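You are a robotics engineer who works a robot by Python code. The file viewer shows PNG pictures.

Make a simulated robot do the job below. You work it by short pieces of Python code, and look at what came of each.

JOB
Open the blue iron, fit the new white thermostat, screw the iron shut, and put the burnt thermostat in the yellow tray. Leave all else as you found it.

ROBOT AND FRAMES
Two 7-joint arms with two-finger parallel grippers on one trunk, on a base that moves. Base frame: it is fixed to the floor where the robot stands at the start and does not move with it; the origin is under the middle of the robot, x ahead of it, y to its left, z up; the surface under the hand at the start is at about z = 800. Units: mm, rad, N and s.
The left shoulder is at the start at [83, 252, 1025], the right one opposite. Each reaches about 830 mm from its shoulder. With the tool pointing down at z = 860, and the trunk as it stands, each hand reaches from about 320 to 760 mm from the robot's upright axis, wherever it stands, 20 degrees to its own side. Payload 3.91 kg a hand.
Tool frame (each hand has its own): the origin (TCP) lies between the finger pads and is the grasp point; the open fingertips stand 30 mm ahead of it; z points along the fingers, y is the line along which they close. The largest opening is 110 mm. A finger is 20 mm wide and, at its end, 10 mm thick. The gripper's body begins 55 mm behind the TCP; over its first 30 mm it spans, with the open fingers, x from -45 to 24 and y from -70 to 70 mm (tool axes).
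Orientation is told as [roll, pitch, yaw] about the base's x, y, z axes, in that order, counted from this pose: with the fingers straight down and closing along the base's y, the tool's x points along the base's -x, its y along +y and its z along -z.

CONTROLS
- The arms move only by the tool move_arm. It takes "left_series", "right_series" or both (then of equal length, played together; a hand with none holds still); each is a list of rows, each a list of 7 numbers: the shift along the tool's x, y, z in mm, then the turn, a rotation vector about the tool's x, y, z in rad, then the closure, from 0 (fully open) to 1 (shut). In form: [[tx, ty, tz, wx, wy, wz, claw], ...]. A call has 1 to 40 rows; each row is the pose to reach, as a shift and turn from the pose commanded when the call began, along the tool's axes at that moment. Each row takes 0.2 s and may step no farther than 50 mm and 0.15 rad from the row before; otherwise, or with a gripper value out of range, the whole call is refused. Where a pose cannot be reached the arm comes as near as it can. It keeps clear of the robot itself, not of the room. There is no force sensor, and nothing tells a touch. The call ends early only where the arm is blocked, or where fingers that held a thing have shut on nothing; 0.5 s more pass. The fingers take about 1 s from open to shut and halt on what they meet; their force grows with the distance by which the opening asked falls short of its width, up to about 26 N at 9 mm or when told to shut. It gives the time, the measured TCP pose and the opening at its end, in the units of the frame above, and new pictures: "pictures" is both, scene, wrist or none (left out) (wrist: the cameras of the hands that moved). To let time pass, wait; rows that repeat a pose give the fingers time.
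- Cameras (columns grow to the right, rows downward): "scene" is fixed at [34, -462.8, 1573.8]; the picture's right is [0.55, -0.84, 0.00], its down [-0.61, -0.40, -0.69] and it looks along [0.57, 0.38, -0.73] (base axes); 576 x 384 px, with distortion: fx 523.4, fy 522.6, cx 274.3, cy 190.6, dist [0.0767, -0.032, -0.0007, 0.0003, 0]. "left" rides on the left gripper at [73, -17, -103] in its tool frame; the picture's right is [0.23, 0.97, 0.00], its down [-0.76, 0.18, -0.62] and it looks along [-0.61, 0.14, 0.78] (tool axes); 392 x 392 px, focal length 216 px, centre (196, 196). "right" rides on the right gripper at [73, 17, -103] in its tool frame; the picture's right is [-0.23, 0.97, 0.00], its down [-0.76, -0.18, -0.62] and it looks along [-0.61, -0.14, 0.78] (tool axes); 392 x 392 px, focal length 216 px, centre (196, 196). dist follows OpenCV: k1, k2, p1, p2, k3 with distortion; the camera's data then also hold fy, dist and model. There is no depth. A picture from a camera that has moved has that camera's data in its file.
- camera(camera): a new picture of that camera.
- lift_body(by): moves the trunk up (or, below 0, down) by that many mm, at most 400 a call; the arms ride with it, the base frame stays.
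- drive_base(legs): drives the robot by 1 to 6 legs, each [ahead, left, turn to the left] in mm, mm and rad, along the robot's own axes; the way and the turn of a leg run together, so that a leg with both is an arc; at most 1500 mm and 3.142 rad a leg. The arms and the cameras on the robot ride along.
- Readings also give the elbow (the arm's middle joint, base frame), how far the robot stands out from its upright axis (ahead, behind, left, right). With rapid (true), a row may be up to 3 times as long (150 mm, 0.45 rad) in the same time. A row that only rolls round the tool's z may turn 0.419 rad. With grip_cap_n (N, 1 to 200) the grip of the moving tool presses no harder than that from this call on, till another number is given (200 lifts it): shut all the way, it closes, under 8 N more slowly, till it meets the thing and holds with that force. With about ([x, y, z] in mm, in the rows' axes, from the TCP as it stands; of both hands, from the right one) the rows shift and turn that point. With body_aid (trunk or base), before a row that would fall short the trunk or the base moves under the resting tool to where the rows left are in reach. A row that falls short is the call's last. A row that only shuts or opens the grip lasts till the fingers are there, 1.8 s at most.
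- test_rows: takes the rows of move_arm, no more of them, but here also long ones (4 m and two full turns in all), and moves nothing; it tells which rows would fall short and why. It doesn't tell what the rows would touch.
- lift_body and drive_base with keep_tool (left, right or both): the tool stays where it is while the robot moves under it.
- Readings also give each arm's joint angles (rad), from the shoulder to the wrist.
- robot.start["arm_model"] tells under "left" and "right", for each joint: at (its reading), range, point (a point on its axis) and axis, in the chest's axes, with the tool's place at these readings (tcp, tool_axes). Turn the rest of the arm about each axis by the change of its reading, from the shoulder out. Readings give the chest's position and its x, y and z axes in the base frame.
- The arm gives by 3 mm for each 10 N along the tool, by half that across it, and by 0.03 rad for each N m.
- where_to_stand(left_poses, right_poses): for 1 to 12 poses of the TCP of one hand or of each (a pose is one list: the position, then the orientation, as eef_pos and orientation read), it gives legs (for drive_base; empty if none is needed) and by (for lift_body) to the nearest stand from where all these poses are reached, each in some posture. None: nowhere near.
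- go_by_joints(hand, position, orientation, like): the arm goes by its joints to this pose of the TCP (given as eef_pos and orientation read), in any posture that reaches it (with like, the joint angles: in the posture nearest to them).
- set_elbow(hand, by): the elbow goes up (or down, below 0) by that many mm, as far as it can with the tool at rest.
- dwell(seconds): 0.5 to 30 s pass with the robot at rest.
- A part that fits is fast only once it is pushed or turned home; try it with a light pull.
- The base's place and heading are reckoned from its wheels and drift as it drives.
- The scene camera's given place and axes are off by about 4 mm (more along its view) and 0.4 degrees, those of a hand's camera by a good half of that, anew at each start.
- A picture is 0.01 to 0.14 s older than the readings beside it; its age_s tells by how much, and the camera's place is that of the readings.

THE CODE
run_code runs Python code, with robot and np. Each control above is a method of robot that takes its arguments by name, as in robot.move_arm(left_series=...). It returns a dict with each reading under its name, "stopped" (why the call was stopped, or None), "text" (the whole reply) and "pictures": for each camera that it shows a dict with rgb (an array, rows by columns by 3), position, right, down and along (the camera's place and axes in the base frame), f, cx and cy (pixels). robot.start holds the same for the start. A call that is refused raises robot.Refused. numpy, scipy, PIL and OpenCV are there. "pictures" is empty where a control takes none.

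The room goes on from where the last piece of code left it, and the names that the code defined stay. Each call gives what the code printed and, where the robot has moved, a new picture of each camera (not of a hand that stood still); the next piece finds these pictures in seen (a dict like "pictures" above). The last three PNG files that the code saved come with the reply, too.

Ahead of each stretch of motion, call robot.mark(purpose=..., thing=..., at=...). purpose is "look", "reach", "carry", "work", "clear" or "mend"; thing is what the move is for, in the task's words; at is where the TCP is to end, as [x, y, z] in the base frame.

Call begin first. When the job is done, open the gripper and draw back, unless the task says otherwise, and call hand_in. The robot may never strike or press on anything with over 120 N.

Request:
begin()

```text
The code runs in /workdir/runs/start0.
clock: 0.0
left_eef_pos: [429.0, -44.8, 1013.7]
left_orientation: [0.0, 0.0, 0.001]
left_width: 109.9
left_joint angles: [2.417, 0.082, -1.304, 1.597, -1.309, 1.841, -1.555]
left_elbow: [407.0, 252.5, 1114.5]
right_eef_pos: [424.8, -444.4, 991.4]
right_orientation: [0.002, -0.001, 0.0]
right_width: 110.1
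right_joint angles: [0.428, 1.986, 0.363, 1.899, 2.012, -1.592, 0.445]
right_elbow: [134.8, -553.5, 1158.6]
trunk travel left (down, up): [-285.0, 229.0]
robot x, y, heading: [-2.5, 0.4, 0.0]
stands out: [491.0, 318.0, 318.0, 629.0]
chest position: [66.9, -0.6, 1036.0]
chest axes: [[0.8253, 0.0, -0.5647], [0.0, 1.0, 0.0], [0.5647, 0.0, 0.8253]]
at 0 s; pictures: scene, right, left
```

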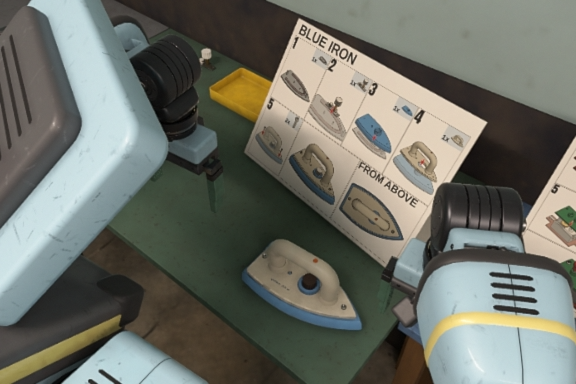

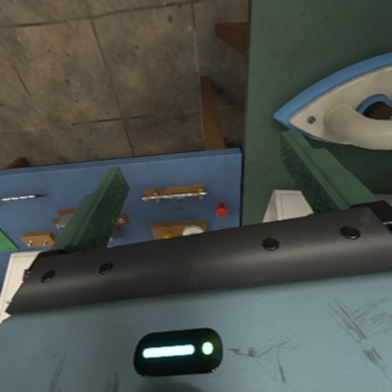

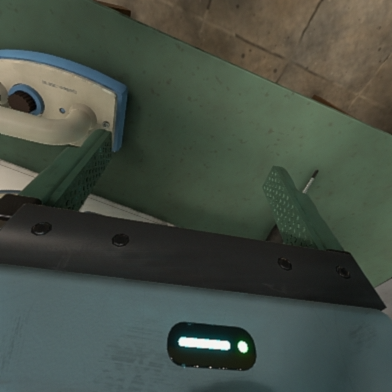

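```python
from PIL import Image
import cv2, json
P=robot.start["pictures"]
for k,v in P.items():
    print(k,{a:(np.round(b,3).tolist() if a not in('model',) else b) for a,b in v.items() if a!='rgb'})
def save(img,name,box=None,s=3):
    im=Image.fromarray(np.asarray(img).astype(np.uint8))
    if box: im=im.crop(box)
    im=im.resize((int(im.width*s),int(im.height*s)),Image.BICUBIC); im.save(name)
save(P['scene']['rgb'],'a.png',(235,10,495,275),5)
save(P['scene']['rgb'],'b.png',None,2.5)
save(P['right']['rgb'],'c.png',None,3)
print(robot.start.keys()); print(robot.start['arm_model'])
```

```text
scene {'position': [34.0, -462.8, 1573.8], 'right': [0.547, -0.837, 0.0], 'down': [-0.609, -0.398, -0.686], 'along': [0.574, 0.376, -0.728], 'f': 523.4, 'cx': 274.3, 'cy': 190.6, 'fy': 522.6, 'dist': [0.077, -0.032, -0.001, 0.0, 0.0], 'model': 'radial', 'age_s': 0.02}
right {'position': [350.1, -428.7, 1093.8], 'right': [0.227, 0.974, -0.002], 'down': [0.761, -0.176, 0.624], 'along': [0.608, -0.143, -0.781], 'f': 216.3, 'cx': 196.0, 'cy': 196.0, 'age_s': 0.038}
left {'position': [357.5, -60.6, 1115.8], 'right': [-0.23, 0.973, 0.0], 'down': [0.762, 0.18, 0.622], 'along': [0.605, 0.143, -0.783], 'f': 216.3, 'cx': 196.0, 'cy': 196.0, 'age_s': 0.046}
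dict_keys(['stopped', 'text', 'clock', 'left_eef_pos', 'left_orientation', 'left_width', 'left_joint angles', 'left_elbow', 'right_eef_pos', 'right_orientation', 'right_width', 'right_joint angles', 'right_elbow', 'trunk travel left (down, up)', 'robot x, y, heading', 'stands out', 'chest position', 'chest axes', 'pictures', 'arm_model'])
{'left': {'at': [2.41658, 0.08203, -1.30463, 1.5975, -1.30882, 1.84167, -1.55561], 'range': [[-1.15192, 2.96706], [-0.40143, 2.56563], [-2.56563, 2.56563], [0.03491, 2.51327], [-2.86234, 2.86234], [-2.00713, 2.00713], [-3.00197, 3.00197]], 'point': [[20.0, 182.0, 0.0], [20.0, 252.0, 0.0], [86.0, 260.2, 74.5], [235.6, 250.4, 255.3], [239.4, 157.4, 298.8], [205.5, -43.8, 343.5], [236.6, -43.8, 298.1]], 'axis': [[0.0, -1.0, 0.0], [-0.7485, 0.0, 0.6631], [-0.6609, -0.082, -0.746], [0.7365, -0.2622, -0.6236], [0.1621, 0.9634, -0.2137], [0.8251, -0.0136, 0.5649], [-0.5649, 0.0002, 0.8252]], 'slides': [False, False, False, False, False, False, False], 'tcp': [312.8, -43.9, 186.7], 'tool_axes': [[-0.8252, -0.0015, -0.5649], [-0.0011, 1.0, -0.0011], [0.5649, -0.0002, -0.8252]]}, 'right': {'at': [0.42708, 1.98636, 0.36285, 1.89909, 2.01236, -1.59226, 0.44506], 'range': [[-1.15192, 2.96706], [-0.40143, 2.56563], [-2.56563, 2.56563], [0.03491, 2.51327], [-2.86234, 2.86234], [-2.00713, 2.00713], [-3.00197, 3.00197]], 'point': [[20.0, -182.0, 0.0], [20.0, -252.0, 0.0], [3.3, -343.3, 36.7], [-14.2, -552.2, 142.8], [60.0, -534.4, 211.7], [212.9, -444.5, 322.0], [244.0, -444.5, 276.6]], 'axis': [[0.0, -1.0, 0.0], [-0.9102, 0.0, -0.4142], [-0.1672, -0.9149, 0.3674], [-0.6774, 0.3774, 0.6315], [0.7321, 0.4306, 0.5279], [0.3552, -0.9025, 0.2436], [0.5655, 0.0, -0.8248]], 'slides': [False, False, False, False, False, False, False], 'tcp': [320.4, -444.5, 165.3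], 'tool_axes': [[-0.8248, -0.0002, -0.5655], [-0.0002, 1.0, -0.0001], [0.5655, 0.0, -0.8248]]}}
at 0 s; pictures: a.png, b.png, c.png
```

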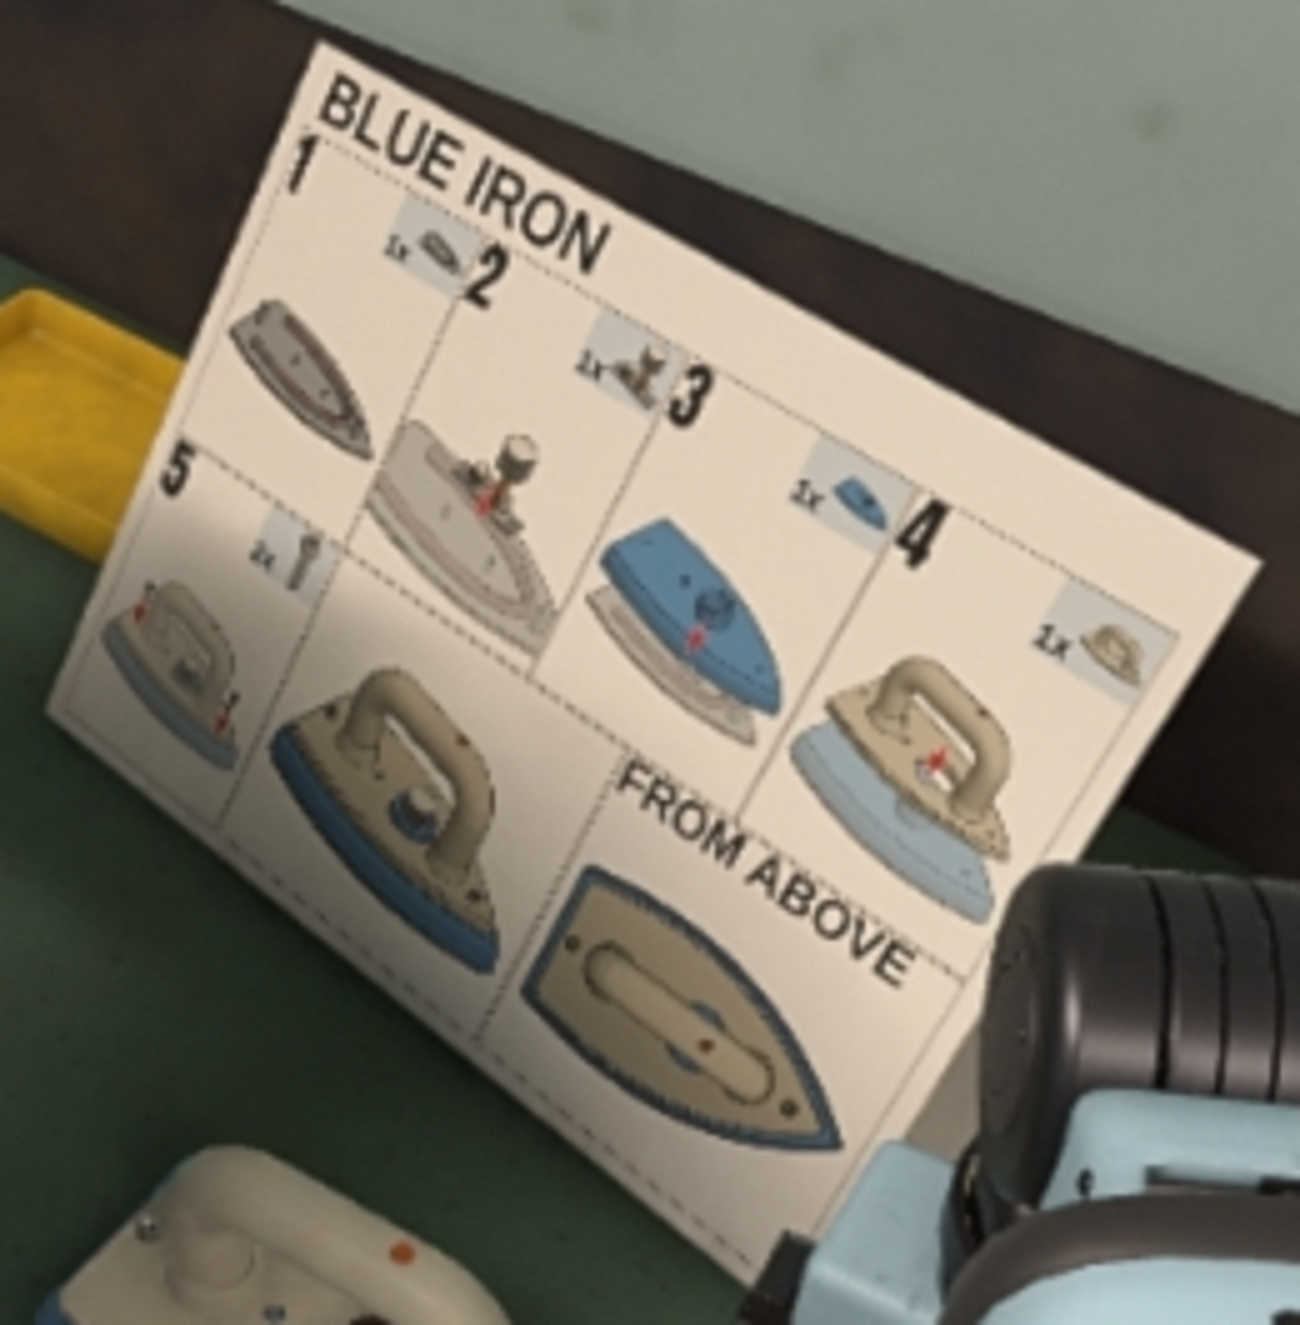

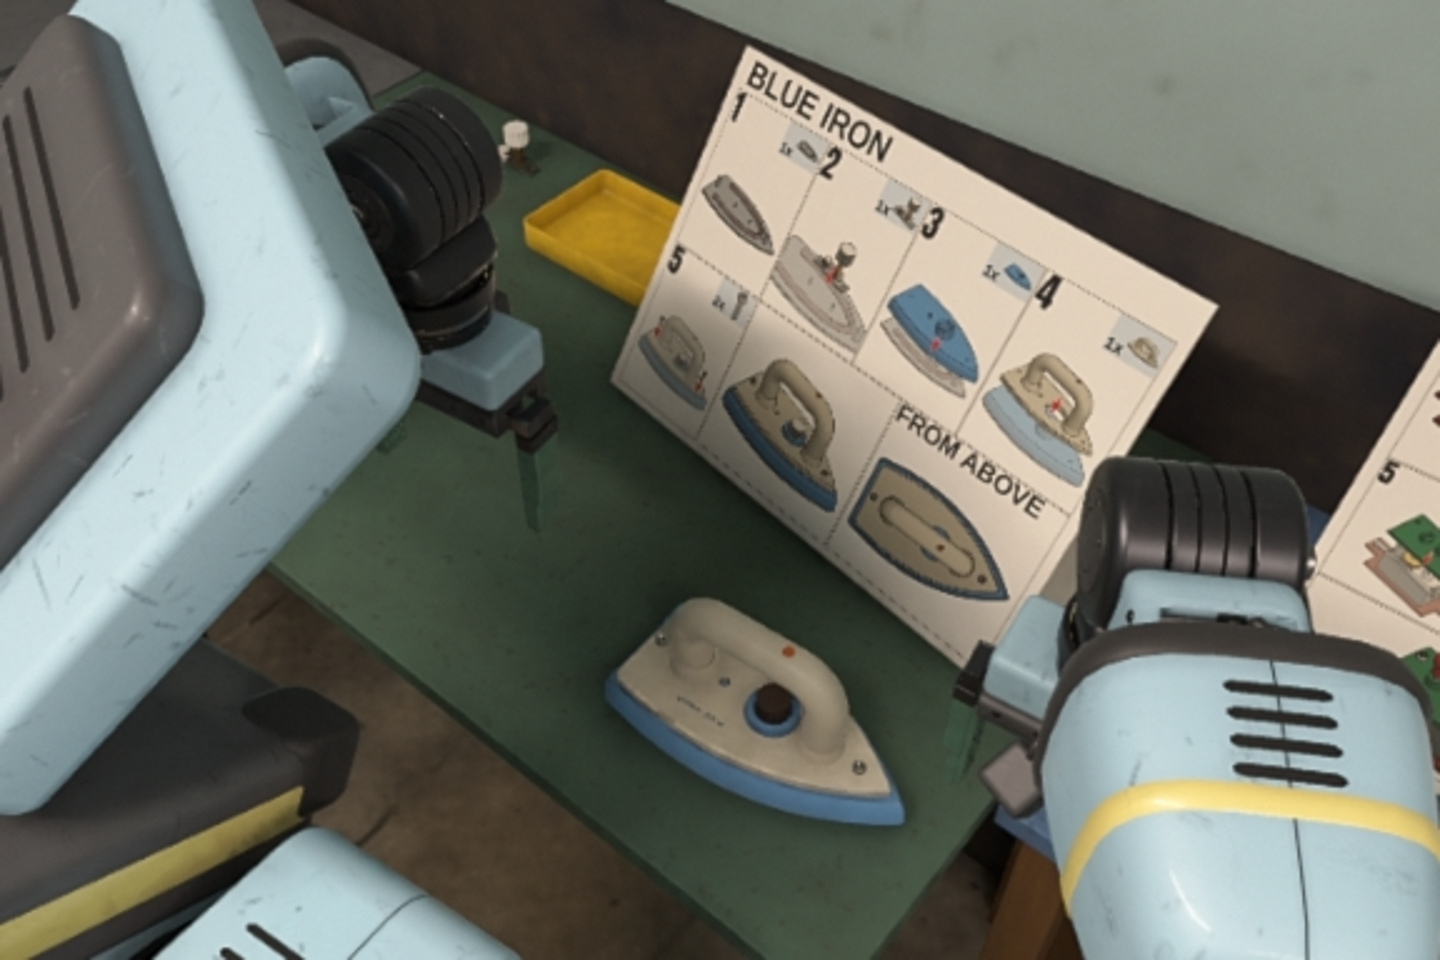

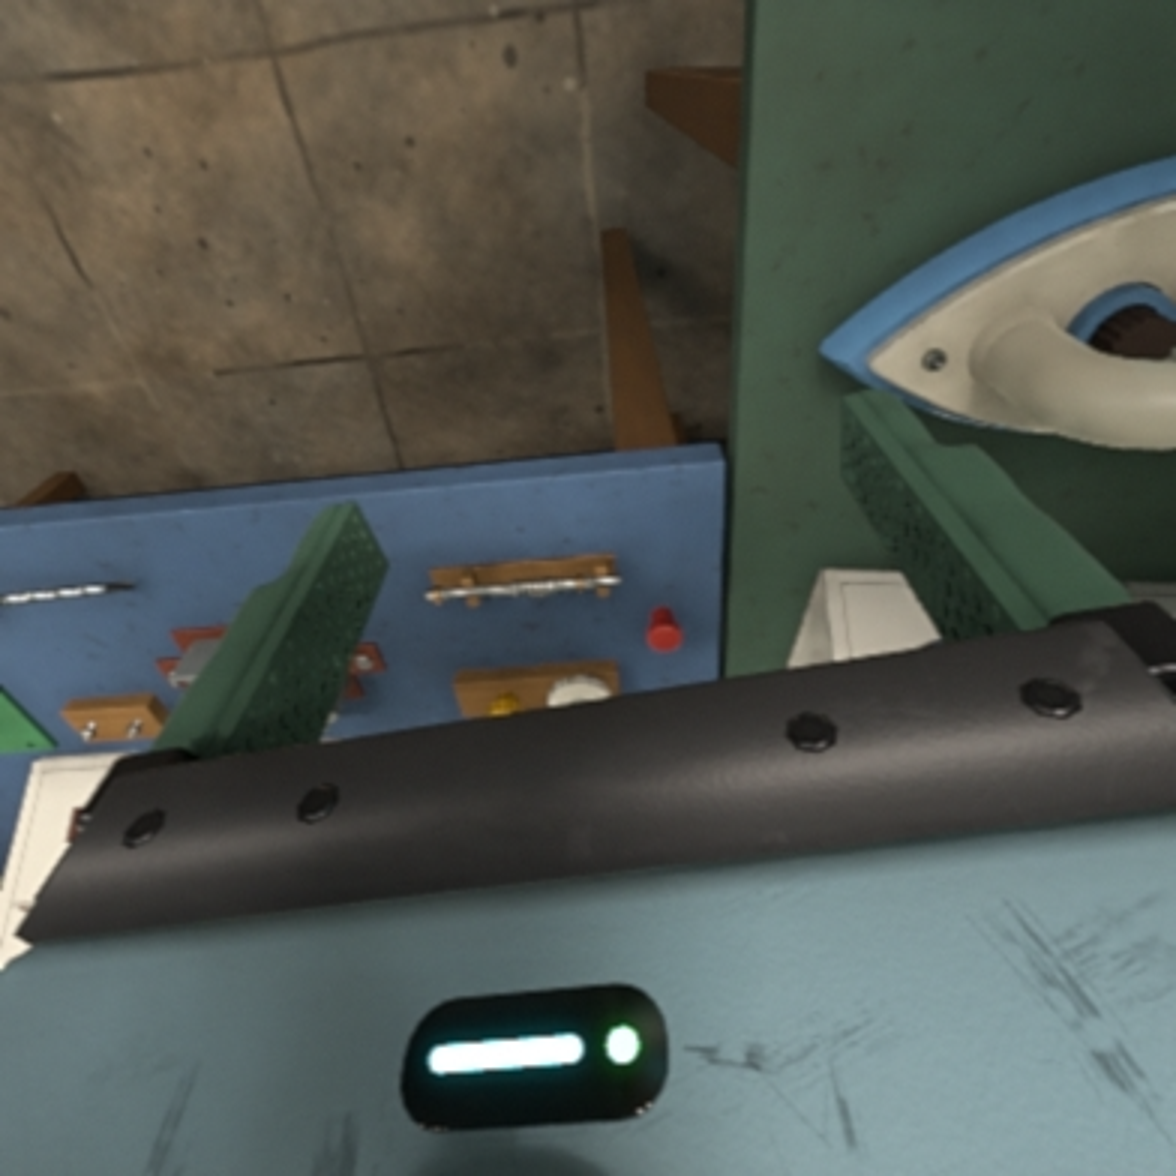

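```python
from scipy.spatial.transform import Rotation as Rot
def ray(p,uv):
    K=np.array([[p['f'],0,p['cx']],[0,p.get('fy',p['f']),p['cy']],[0,0,1.]])
    d=np.array(p.get('dist',[0,0,0,0,0]),float)
    n=cv2.undistortPoints(np.array([[uv]],float),K,d)[0,0]
    v=n[0]*np.array(p['right'])+n[1]*np.array(p['down'])+np.array(p['along'])
    return np.array(p['position'],float),v/np.linalg.norm(v)
def onz(p,uv,z):
    o,v=ray(p,uv); return o+v*(z-o[2])/v[2]
def proj(p,X):
    X=np.atleast_2d(np.array(X,float))-np.array(p['position'])
    c=np.stack([X@np.array(p['right']),X@np.array(p['down']),X@np.array(p['along'])],1)
    K=np.array([[p['f'],0,p['cx']],[0,p.get('fy',p['f']),p['cy']],[0,0,1.]])
    d=np.array(p.get('dist',[0,0,0,0,0]),float)
    return cv2.projectPoints(c,np.zeros(3),np.zeros(3),K,d)[0][:,0]
def tri(*obs):
    A=np.zeros((3,3));b=np.zeros(3);R=[]
    for p,uv in obs:
        o,v=ray(p,uv);M=np.eye(3)-np.outer(v,v);A+=M;b+=M@o;R.append((o,M))
    X=np.linalg.solve(A,b)
    return X,[round(float(np.linalg.norm(M@(X-o))),2) for o,M in R]
def snap(cam,n=4):
    ps=[robot.camera(camera=cam)['pictures'][cam] for i in range(n)]
    p=dict(ps[-1]); p['rgb']=np.mean([np.asarray(q['rgb'],float) for q in ps],0); return p
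from PIL import ImageDraw
def zoom(p,name,box,s=6,grid=10,gain=1.0,pts=None):
    img=np.clip(np.asarray(p['rgb'],float)*gain,0,255).astype(np.uint8)
    im=Image.fromarray(img).crop(box); im=im.resize((im.width*s,im.height*s),Image.BICUBIC)
    d=ImageDraw.Draw(im)
    if grid:
        for x in range((box[0]//grid+1)*grid,box[2],grid):
            X=(x-box[0]+.5)*s; d.line([(X,0),(X,8)],fill=(255,255,0)); d.text((X-8,10),str(x),fill=(255,255,0))
        for y in range((box[1]//grid+1)*grid,box[3],grid):
            Y=(y-box[1]+.5)*s; d.line([(0,Y),(8,Y)],fill=(255,255,0)); d.text((10,Y-5),str(y),fill=(255,255,0))
    if pts is not None:
        for u,v in pts:
            X=(u-box[0]+.5)*s;Y=(v-box[1]+.5)*s; d.ellipse([X-2,Y-2,X+2,Y+2],outline=(255,0,0))
    im.save(name)
S0=snap('scene',6);L0=snap('left',6);R0=snap('right',6)
zoom(S0,'a.png',(230,225,375,345),9,gain=1.4)
zoom(L0,'b.png',(0,0,392,300),4,20,gain=1.3)
# rectified sheet
src=np.float32([[298.5,18],[487.5,122],[400,278],[244.5,152]])
im=cv2.warpPerspective(S0['rgb'].astype(np.float32),cv2.getPerspectiveTransform(src,np.float32([[0,0],[1400,0],[1400,1000],[0,1000]])),(1400,1000),flags=cv2.INTER_CUBIC)
save(np.clip(im,0,255),'c.png',None,1)
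print(robot.camera(camera='scene')['text'])
```

```text
taken
at 0 s; pictures: a.png, b.png, c.png
```

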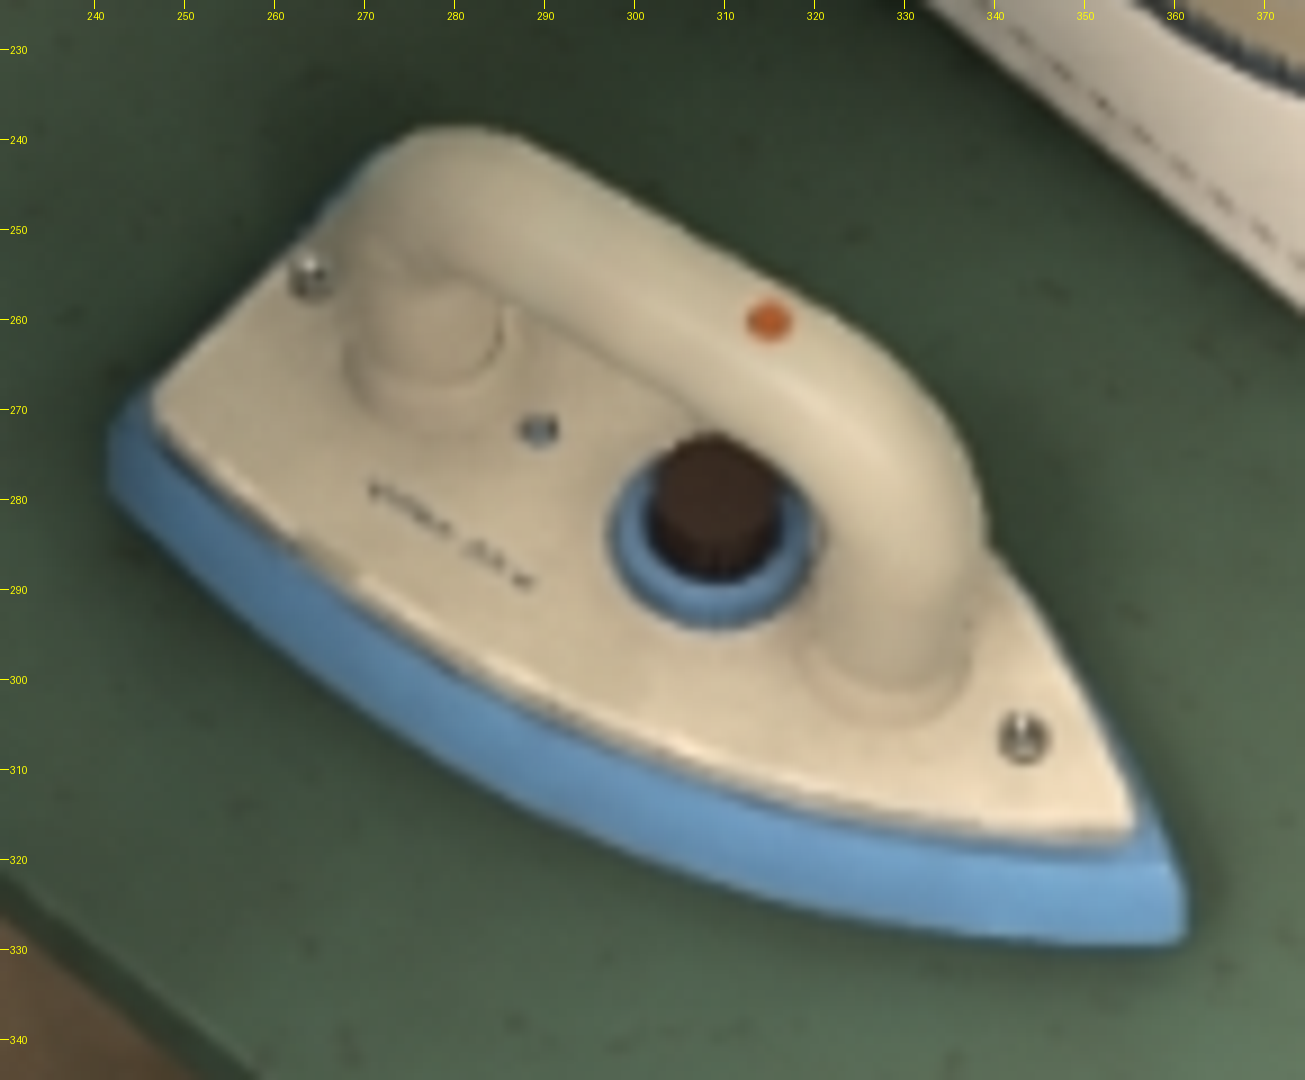

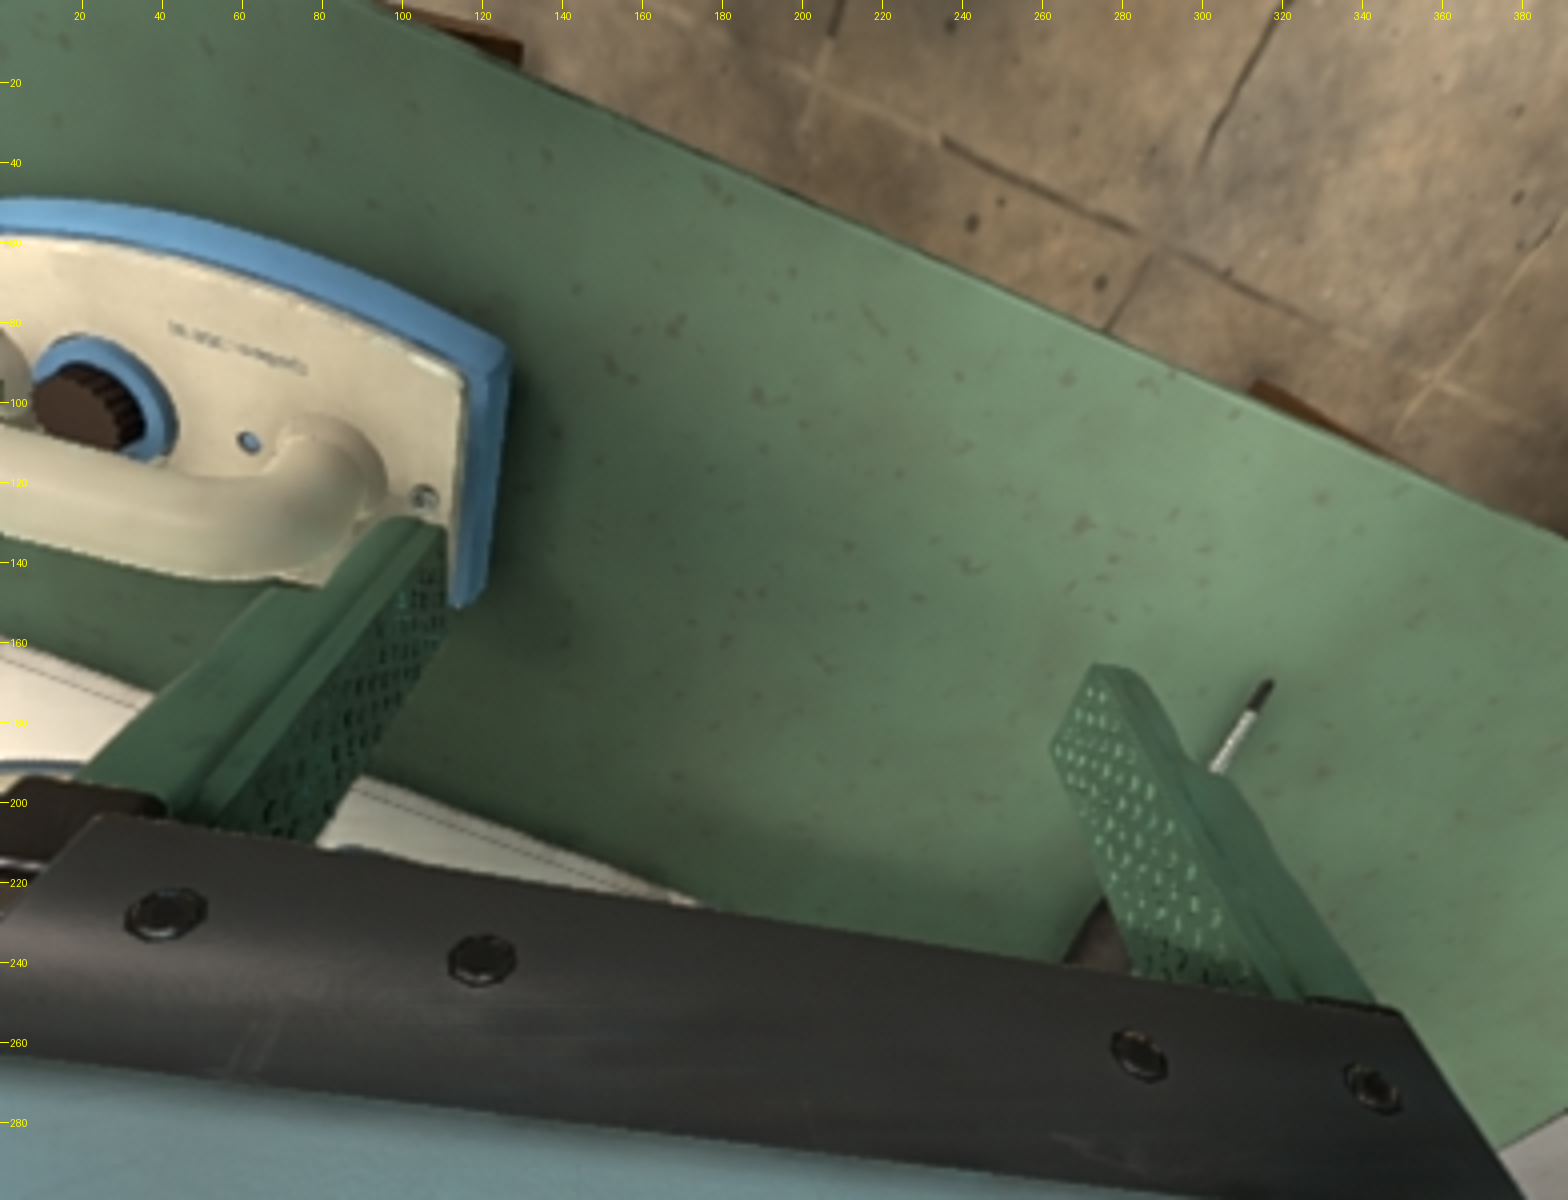

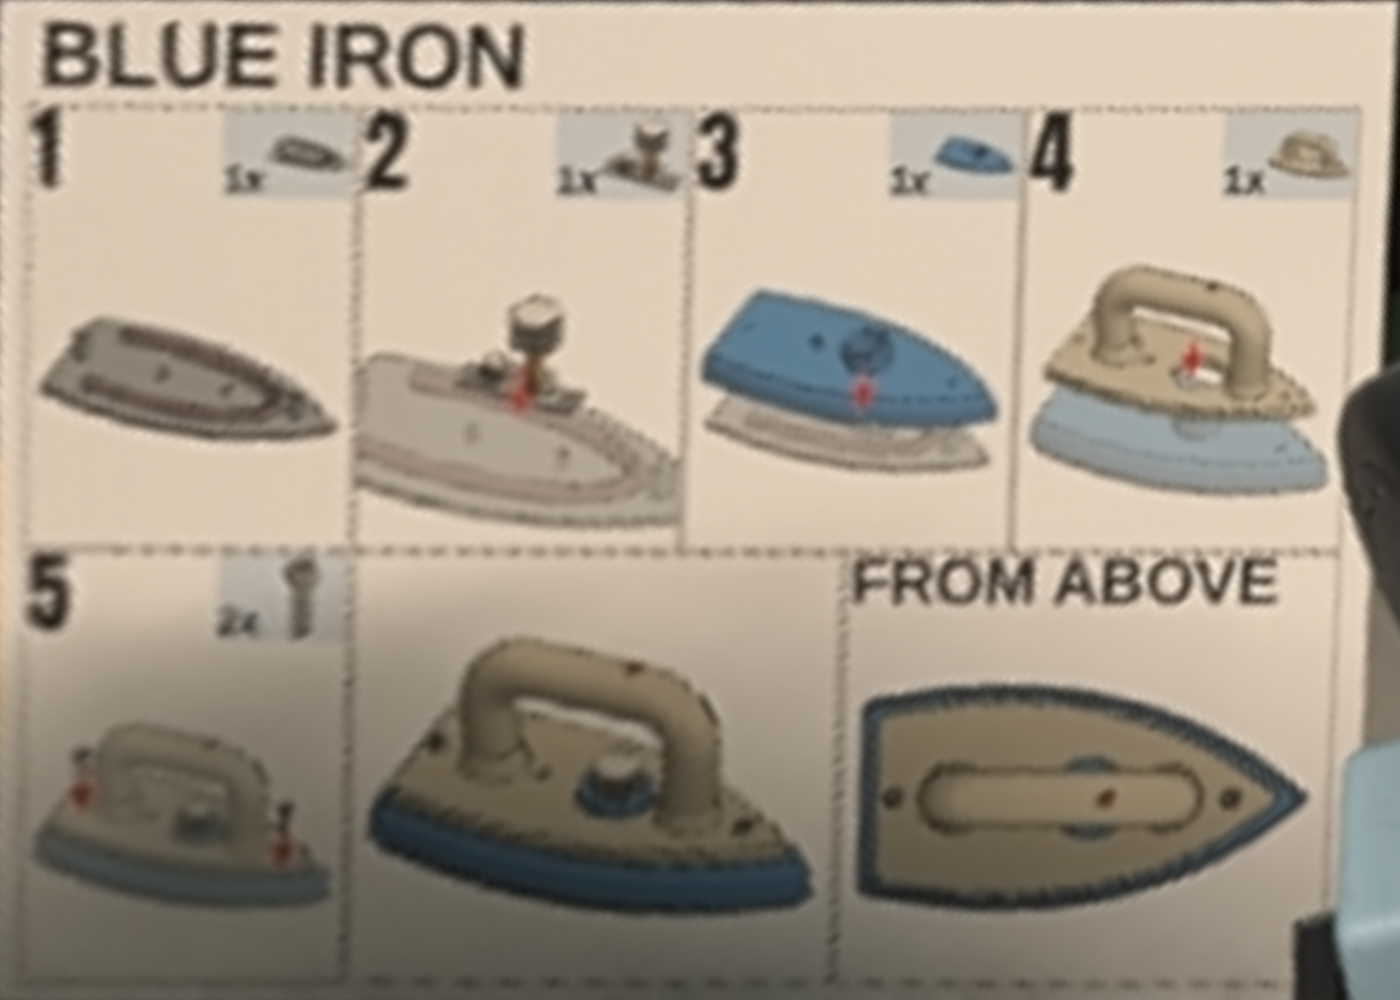

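```python
zoom(R0,'a.png',(250,40,392,180),9)
print('rear',tri((S0,(263.9,255.2)),(L0,(105.7,123.7))))
print('front',tri((S0,(343.3,306.3)),(R0,(311,119.6))))
print('knob',tri((S0,(308.8,279)),(L0,(18.5,102.5))))
print('hole',tri((S0,(289.3,272.2)),(L0,(61.8,109.8))))
print('driver tip',onz(L0,(317,169.5),805),onz(L0,(303,192),808),onz(L0,(275,235),815))
for n,uv,z in [('thermo',(206,66),800),('thermotop',(206,50),845),('tray1',(210,88),820),('tray2',(242,68),820),('tray3',(257,115),820),('sheetL',(244.5,152),800),('sheetR',(386,266),800),('tablecorner',(168,28),800),('tab',(108,226),800),('tab',(310,382),800),('tab',(350,382),800),('tab',(398,322),800),('tip',(361,329),800),('heel',(241.5,279),800)]:
    print(n,onz(S0,uv,z).round(0))
zoom(S0,'b.png',(160,15,290,135),9,gain=1.4)
zoom(S0,'c.png',(300,60,420,170),11,gain=1.0)
```

```text
rear (array([ 480.68611052, -151.11800228,  835.58983717]), [2.85, 2.85])
front (array([ 475.44067073, -309.11114412,  817.72565   ]), [1.21, 1.21])
knob (array([ 472.53815243, -245.23341764,  849.27499688]), [2.43, 2.43])
hole (array([ 476.53641836, -205.72849588,  832.63704836]), [2.76, 2.76])
driver tip [496.26330736 180.1624634  805.        ] [542.59281531 180.08687804 808.        ] [652.99731389 177.4793233  815.        ]
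thermo [920. 329. 800.]
thermotop [925. 328. 845.]
tray1 [829. 243. 820.]
tray2 [941. 228. 820.]
tray3 [806.  90. 820.]
sheetL [706.  54. 800.]
sheetR [ 599. -331.  800.]
tablecorner [1010.  536.  800.]
tab [394. 150. 800.]
tab [ 343. -325.  800.]
tab [ 376. -375.  800.]
tab [ 508. -394.  800.]
tip [ 463. -349.  800.]
heel [ 435. -132.  800.]
at 0 s; pictures: a.png, b.png, c.png
```

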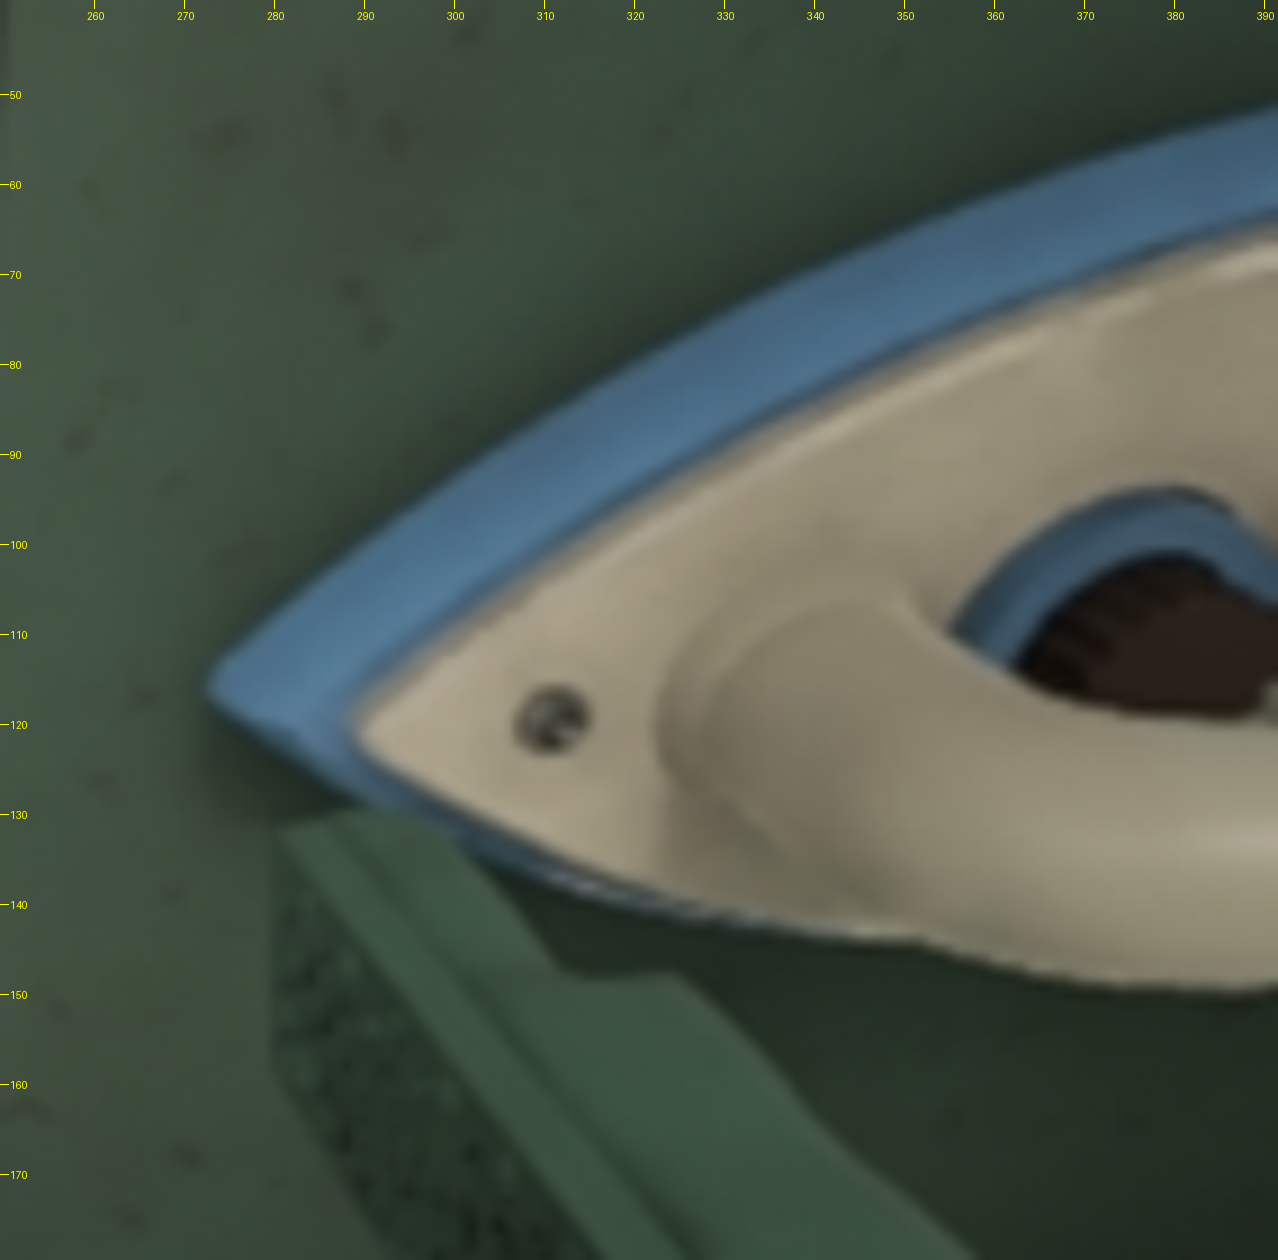

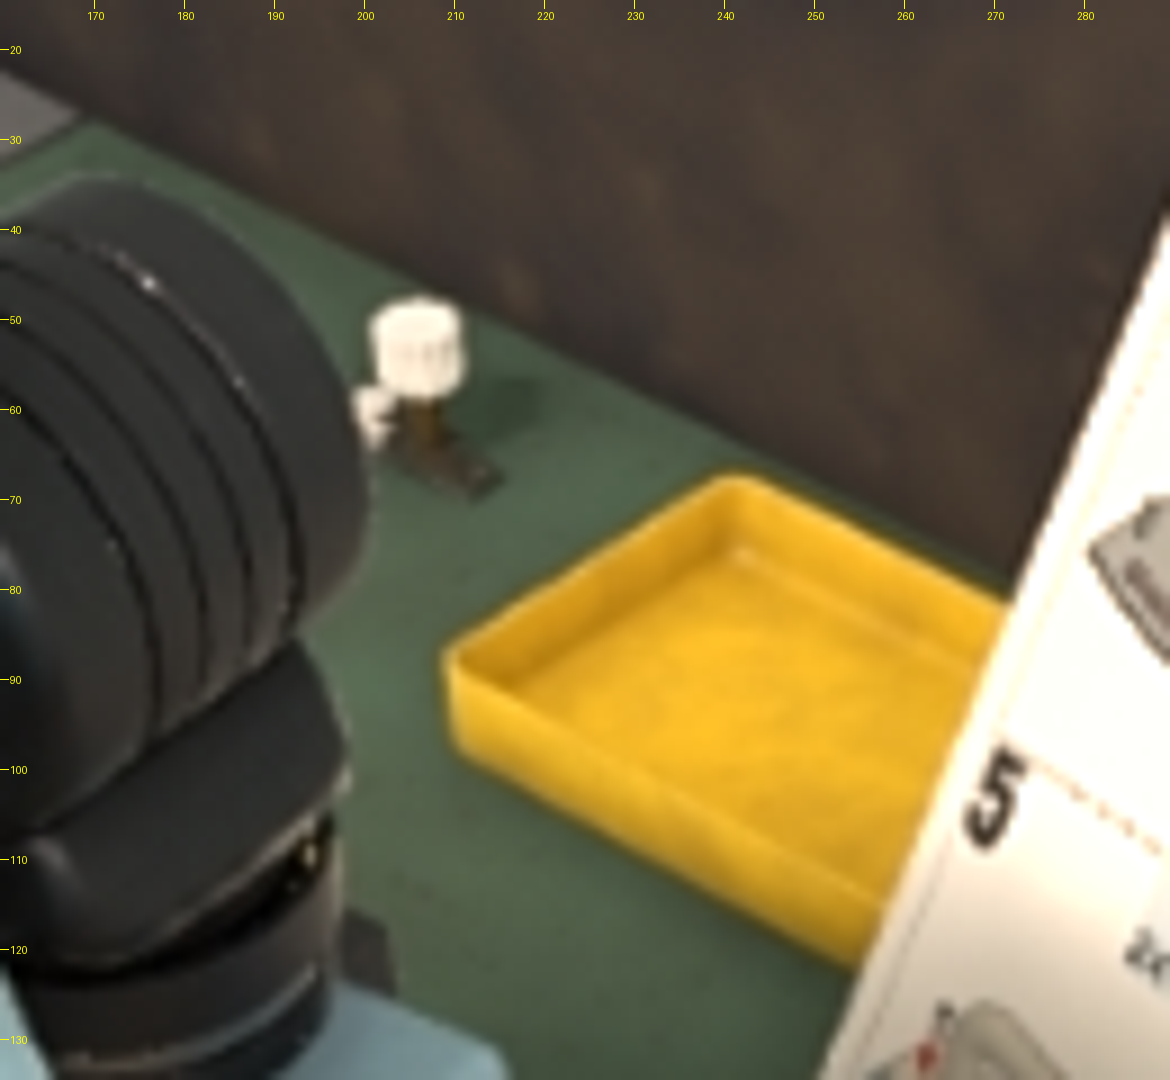

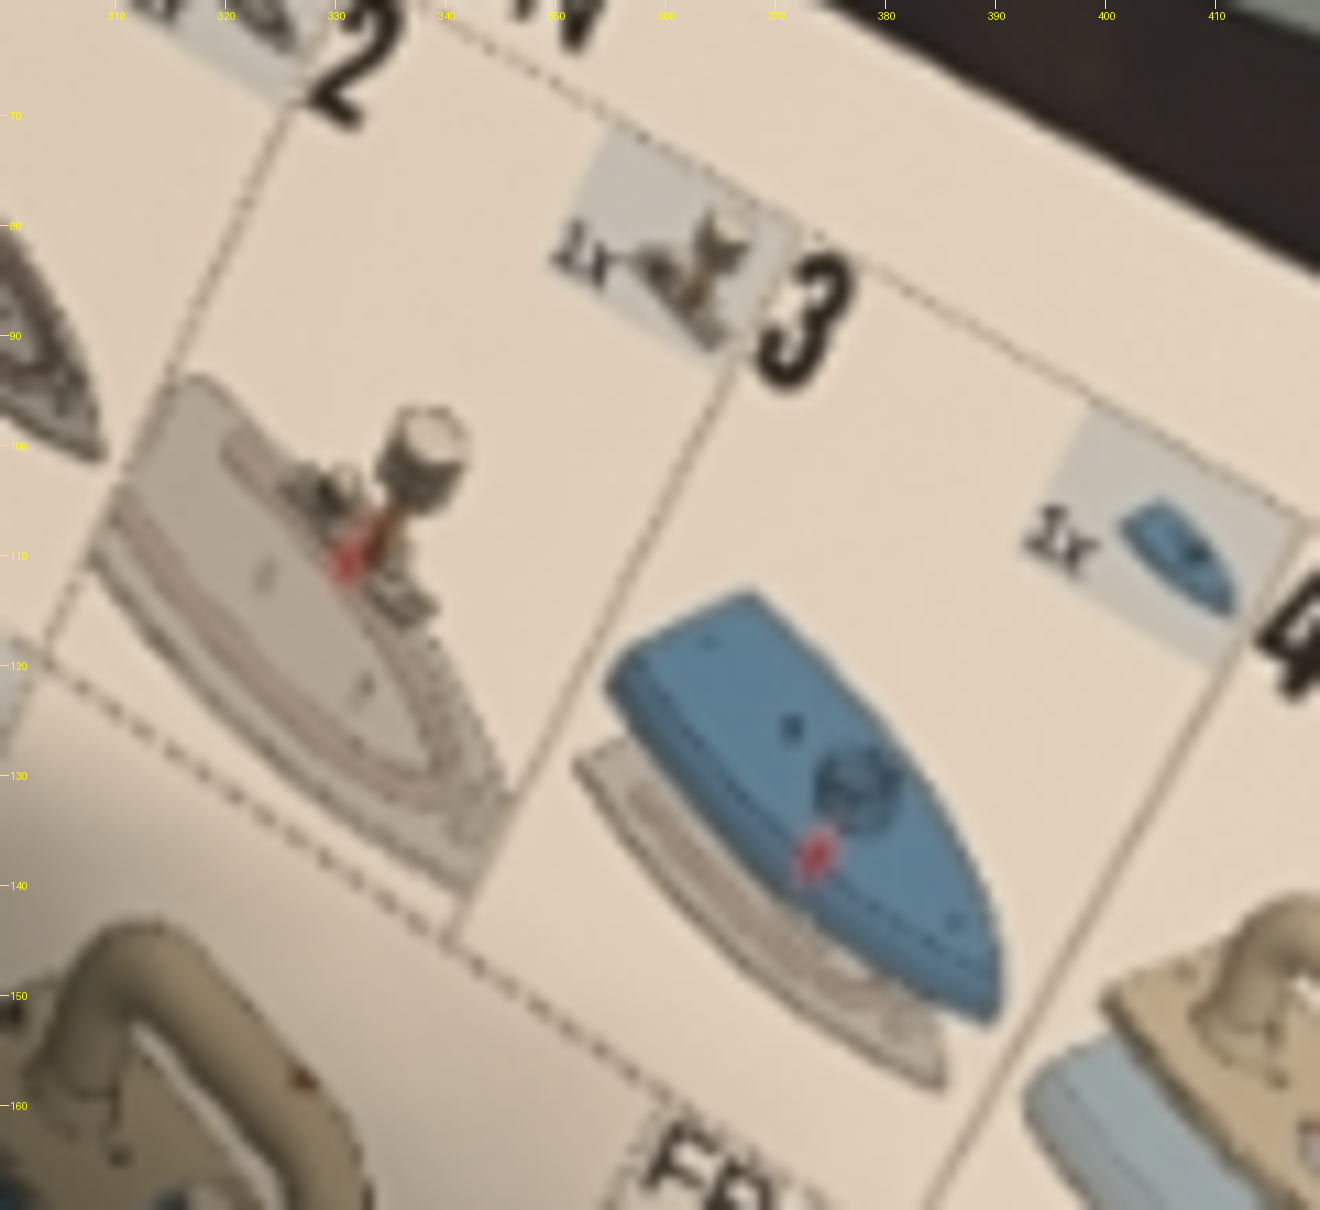

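```python
RD=np.diag([-1.,1,-1])
def RM(rpy): return Rot.from_euler('xyz',rpy).as_matrix()@RD
def RPY(R): return Rot.from_matrix(R@RD.T).as_euler('xyz')
st=robot.start
for h in('left','right'):
    p=P[h];R=RM(st[h+'_orientation'])
    print(h,st[h+'_eef_pos'],st[h+'_orientation'],p['position'],p['right'],p['down'],p['along'])
    print(R.T@(np.array(p['position'])-st[h+'_eef_pos']),R.T@p['right'],R.T@p['down'],R.T@p['along'])
print(L0['position'],R0['position'])
r=robot.camera(camera='left');print({k:v for k,v in r.items() if k!='pictures'})
print(onz(S0,(200,118),825),onz(S0,(203,124),812))
AM=st['arm_model']
def fk(h,q,r=None,allp=False):
    r=r or last
    m=AM[h];T=np.eye(4);pts=[]
    for i in range(7):
        a=np.array(m['axis'][i]);a/=np.linalg.norm(a);p=np.array(m['point'][i])
        pts.append(T[:3,:3]@p+T[:3,3])
        Ri=Rot.from_rotvec(a*(q[i]-m['at'][i])).as_matrix();Ti=np.eye(4);Ti[:3,:3]=Ri;Ti[:3,3]=p-Ri@p;T=T@Ti
    C=np.array(r['chest axes']).T;c=np.array(r['chest position'])
    pos=c+C@(T[:3,:3]@np.array(m['tcp'])+T[:3,3]);R=C@T[:3,:3]@np.array(m['tool_axes']).T
    if allp: return pos,R,[c+C@x for x in pts]
    return pos,R
last=st
for h in('left','right'):
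    a=fk(h,st[h+'_joint angles'],allp=True);print(a[0].round(1),np.round(a[2]))
print(robot.where_to_stand(left_poses=[[640,180,830,0,0,0]])['text'])
print(robot.where_to_stand(left_poses=[[922,328,860,0,0,0],[870,170,880,0,0,0]])['text'])
print(robot.where_to_stand(left_poses=[[477,-240,860,0,0,-1.57]])['text'])
print(robot.where_to_stand(left_poses=[[477,-240,860,0,0,-1.57],[922,328,860,0,0,-1.57],[870,170,880,0,0,0]])['text'])
print([m for m in dir(robot) if not m.startswith('_')])
```

```text
left [429.0, -44.8, 1013.7] [0.0, 0.0, 0.001] [ 357.5  -60.6 1115.8] [-2.297e-01  9.733e-01  3.000e-04] [0.7621 0.1797 0.622 ] [ 0.6054  0.143  -0.783 ]
[  71.51576425  -15.72849211 -102.1       ] [ 2.28726585e-01  9.73529213e-01 -3.00000000e-04] [-0.76227932  0.17893781 -0.622     ] [-0.6055427   0.14239453  0.783     ]
right [424.8, -444.4, 991.4] [0.002, -0.001, 0.0] [ 350.1 -428.7 1093.8] [ 0.227   0.9739 -0.0016] [ 0.7611 -0.1763  0.6242] [ 0.6077 -0.143  -0.7813]
[  74.59756267   15.90491776 -102.44304386] [-0.22699829  0.9738944   0.00377479] [-0.76172382 -0.17505277 -0.62378994] [-0.6069184  -0.14456353  0.78161975]
[ 357.5  -60.6 1115.8] [ 350.1 -428.7 1093.8]
{'stopped': None, 'text': 'taken', 'taken': ''}
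[721.51838103 187.13702709 825.        ] [720.34990721 179.3063381  812.        ]
[ 430.6  -44.7 1013.8] [[  83.  181. 1025.]
 [  83.  251. 1025.]
 [ 180.  260. 1049.]
 [ 405.  250. 1114.]
 [ 433.  157. 1148.]
 [ 430.  -44. 1204.]
 [ 431.  -44. 1149.]]
[ 424.8 -445.1  991.8] [[  83. -183. 1025.]
 [  83. -253. 1025.]
 [  90. -344. 1064.]
 [ 136. -553. 1162.]
 [ 236. -535. 1177.]
 [ 424. -445. 1182.]
 [ 424. -445. 1127.]]
legs: [[75.0, 0.0, 0.0]]
by: 0.0
legs: [[300.0, 0.0, 0.0], [0.0, 0.0, -0.262]]
by: 0.0
legs: [[75.0, -150.0, 0.0]]
by: 0.0
legs: [[225.0, 75.0, 0.0], [0.0, 0.0, -0.524]]
by: 0.0
['Refused', 'start']
at 0 s; pictures: scene
```

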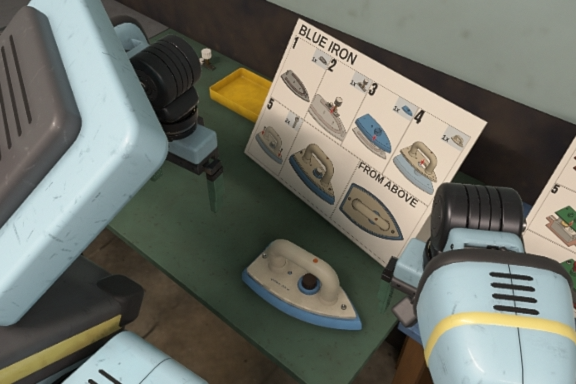

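```python
from scipy.interpolate import PchipInterpolator
from scipy.spatial.transform import Slerp
claw={'left':0.,'right':0.}
CMD={h:(np.array(st[h+'_eef_pos'],float),RM(st[h+'_orientation'])) for h in('left','right')}
LOG=[]
def meas(h,r=None):
    r=r or last; return np.array(r[h+'_eef_pos'],float),RM(r[h+'_orientation'])
def show(r):
    print('t',r['clock'],'stopped',r['stopped'])
    for h in('left','right'):
        p,R=meas(h,r)
        print(' ',h,r[h+'_eef_pos'],r[h+'_orientation'],'w',r[h+'_width'],'err',(p-CMD[h][0]).round(1),Rot.from_matrix(R@CMD[h][1].T).as_rotvec().round(3),'q',r[h+'_joint angles'])
def rows_of(h,poses):
    p0,R0_=CMD[h]
    return [[*map(float,R0_.T@(p-p0)),*map(float,Rot.from_matrix(R0_.T@R).as_rotvec()),float(c)] for p,R,c in poses]
def dense(h,wps,vs=35,ws=.125,start=None):
    p0,R0_=start or CMD[h]
    W=[(p0,R0_,claw[h])]
    for w in wps:
        w=list(w)+[None]*(3-len(w))
        R=W[-1][1] if w[1] is None else (RM(w[1]) if np.shape(w[1])==(3,) else w[1])
        W.append((W[-1][0] if w[0] is None else np.array(w[0],float),R,W[-1][2] if w[2] is None else w[2]))
    d=[max(np.linalg.norm(b[0]-a[0])/vs,Rot.from_matrix(a[1].T@b[1]).magnitude()/ws,1e-3) for a,b in zip(W,W[1:])]
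    t=np.r_[0,np.cumsum(d)]
    fp=PchipInterpolator(t,[w[0] for w in W]);fr=Slerp(t,Rot.from_matrix([w[1] for w in W]))
    return t[-1],lambda s:(fp(s*t[-1]),fr(min(s*t[-1],t[-1])).as_matrix(),float(np.interp(s*t[-1],t,[w[2] for w in W])))
def ease(n):
    v=np.ones(n)
    if n>=3: v[0]=.5;v[-1]=.4
    if n>=6: v[1]=.9;v[-2]=.8
    return np.cumsum(v)/v.sum()
def plan(left=None,right=None,vs=35,ws=.125):
    D={h:dense(h,w,vs,ws) for h,w in(('left',left),('right',right)) if w}
    T=max(d[0] for d in D.values()); n=int(np.ceil(T+(1.4 if T>1.5 else 0)))
    return {h:[d[1](s) for s in ease(n)] for h,d in D.items()}
def play(PS,quiet=False,**kw):
    global last
    n=len(next(iter(PS.values())))
    for i in range(0,n,40):
        r=robot.move_arm(**{h+'_series':rows_of(h,ps[i:i+40]) for h,ps in PS.items()},**kw)
        last=r;LOG.append(r)
        for h,ps in PS.items():
            e=ps[i:i+40][-1];CMD[h]=(np.array(e[0]),e[1]);claw[h]=e[2]
        if r['stopped']:
            print('STOPPED',r['text']);show(r);raise RuntimeError('stopped')
    if not quiet: show(r)
    return r
def go(left=None,right=None,vs=35,ws=.125,**kw): return play(plan(left,right,vs,ws),**kw)
def test(left=None,right=None,vs=35,ws=.125):
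    PS=plan(left,right,vs,ws);n=len(next(iter(PS.values())));idx=np.unique(np.linspace(0,n-1,min(n,40)).round().astype(int))
    print(n,robot.test_rows(**{h+'_series':rows_of(h,[ps[i] for i in idx]) for h,ps in PS.items()})['text'])
def snap(cam,n=4):
    ps=[robot.camera(camera=cam)['pictures'][cam] for i in range(n)]
    p=dict(ps[-1]); p['rgb']=np.mean([np.asarray(q['rgb'],float) for q in ps],0); p['cam']=cam
    p['r']={k:v for k,v in last.items() if k not in('pictures','arm_model')}; p['cmd']=dict(CMD); return p
for p,c in((S0,'scene'),(L0,'left'),(R0,'right')):
    p['cam']=c;p['r']={k:v for k,v in st.items() if k not in('pictures','arm_model')};p['cmd']=dict(CMD)
W=[([560,180,980],[0,0,0])]
test(left=W+[([640,180,830],)])
robot.mark(purpose='reach',thing='screwdriver',at=[560,180,980])
go(left=W)
L1=snap('left');S1=snap('scene')
zoom(L1,'a.png',(0,0,392,300),4,20,gain=1.3)
zoom(S1,'b.png',(100,15,300,215),6,gain=1.4)
```

```text
14 every row is in reach
t 2.3 stopped None
  left [562.1, 180.6, 980.7] [0.0, 0.0, -0.001] w 109.9 err [2.1 0.6 0.7] [ 0.     0.    -0.001] q [2.398, 0.583, -1.473, 1.52, -1.388, 1.801, -2.173]
  right [424.7, -444.5, 991.5] [0.002, -0.001, 0.0] w 110.1 err [-0.1 -0.1  0.1] [0. 0. 0.] q [0.426, 1.986, 0.361, 1.901, 2.011, -1.59, 0.445]
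at 2 s; pictures: scene, left, a.png, b.png
```

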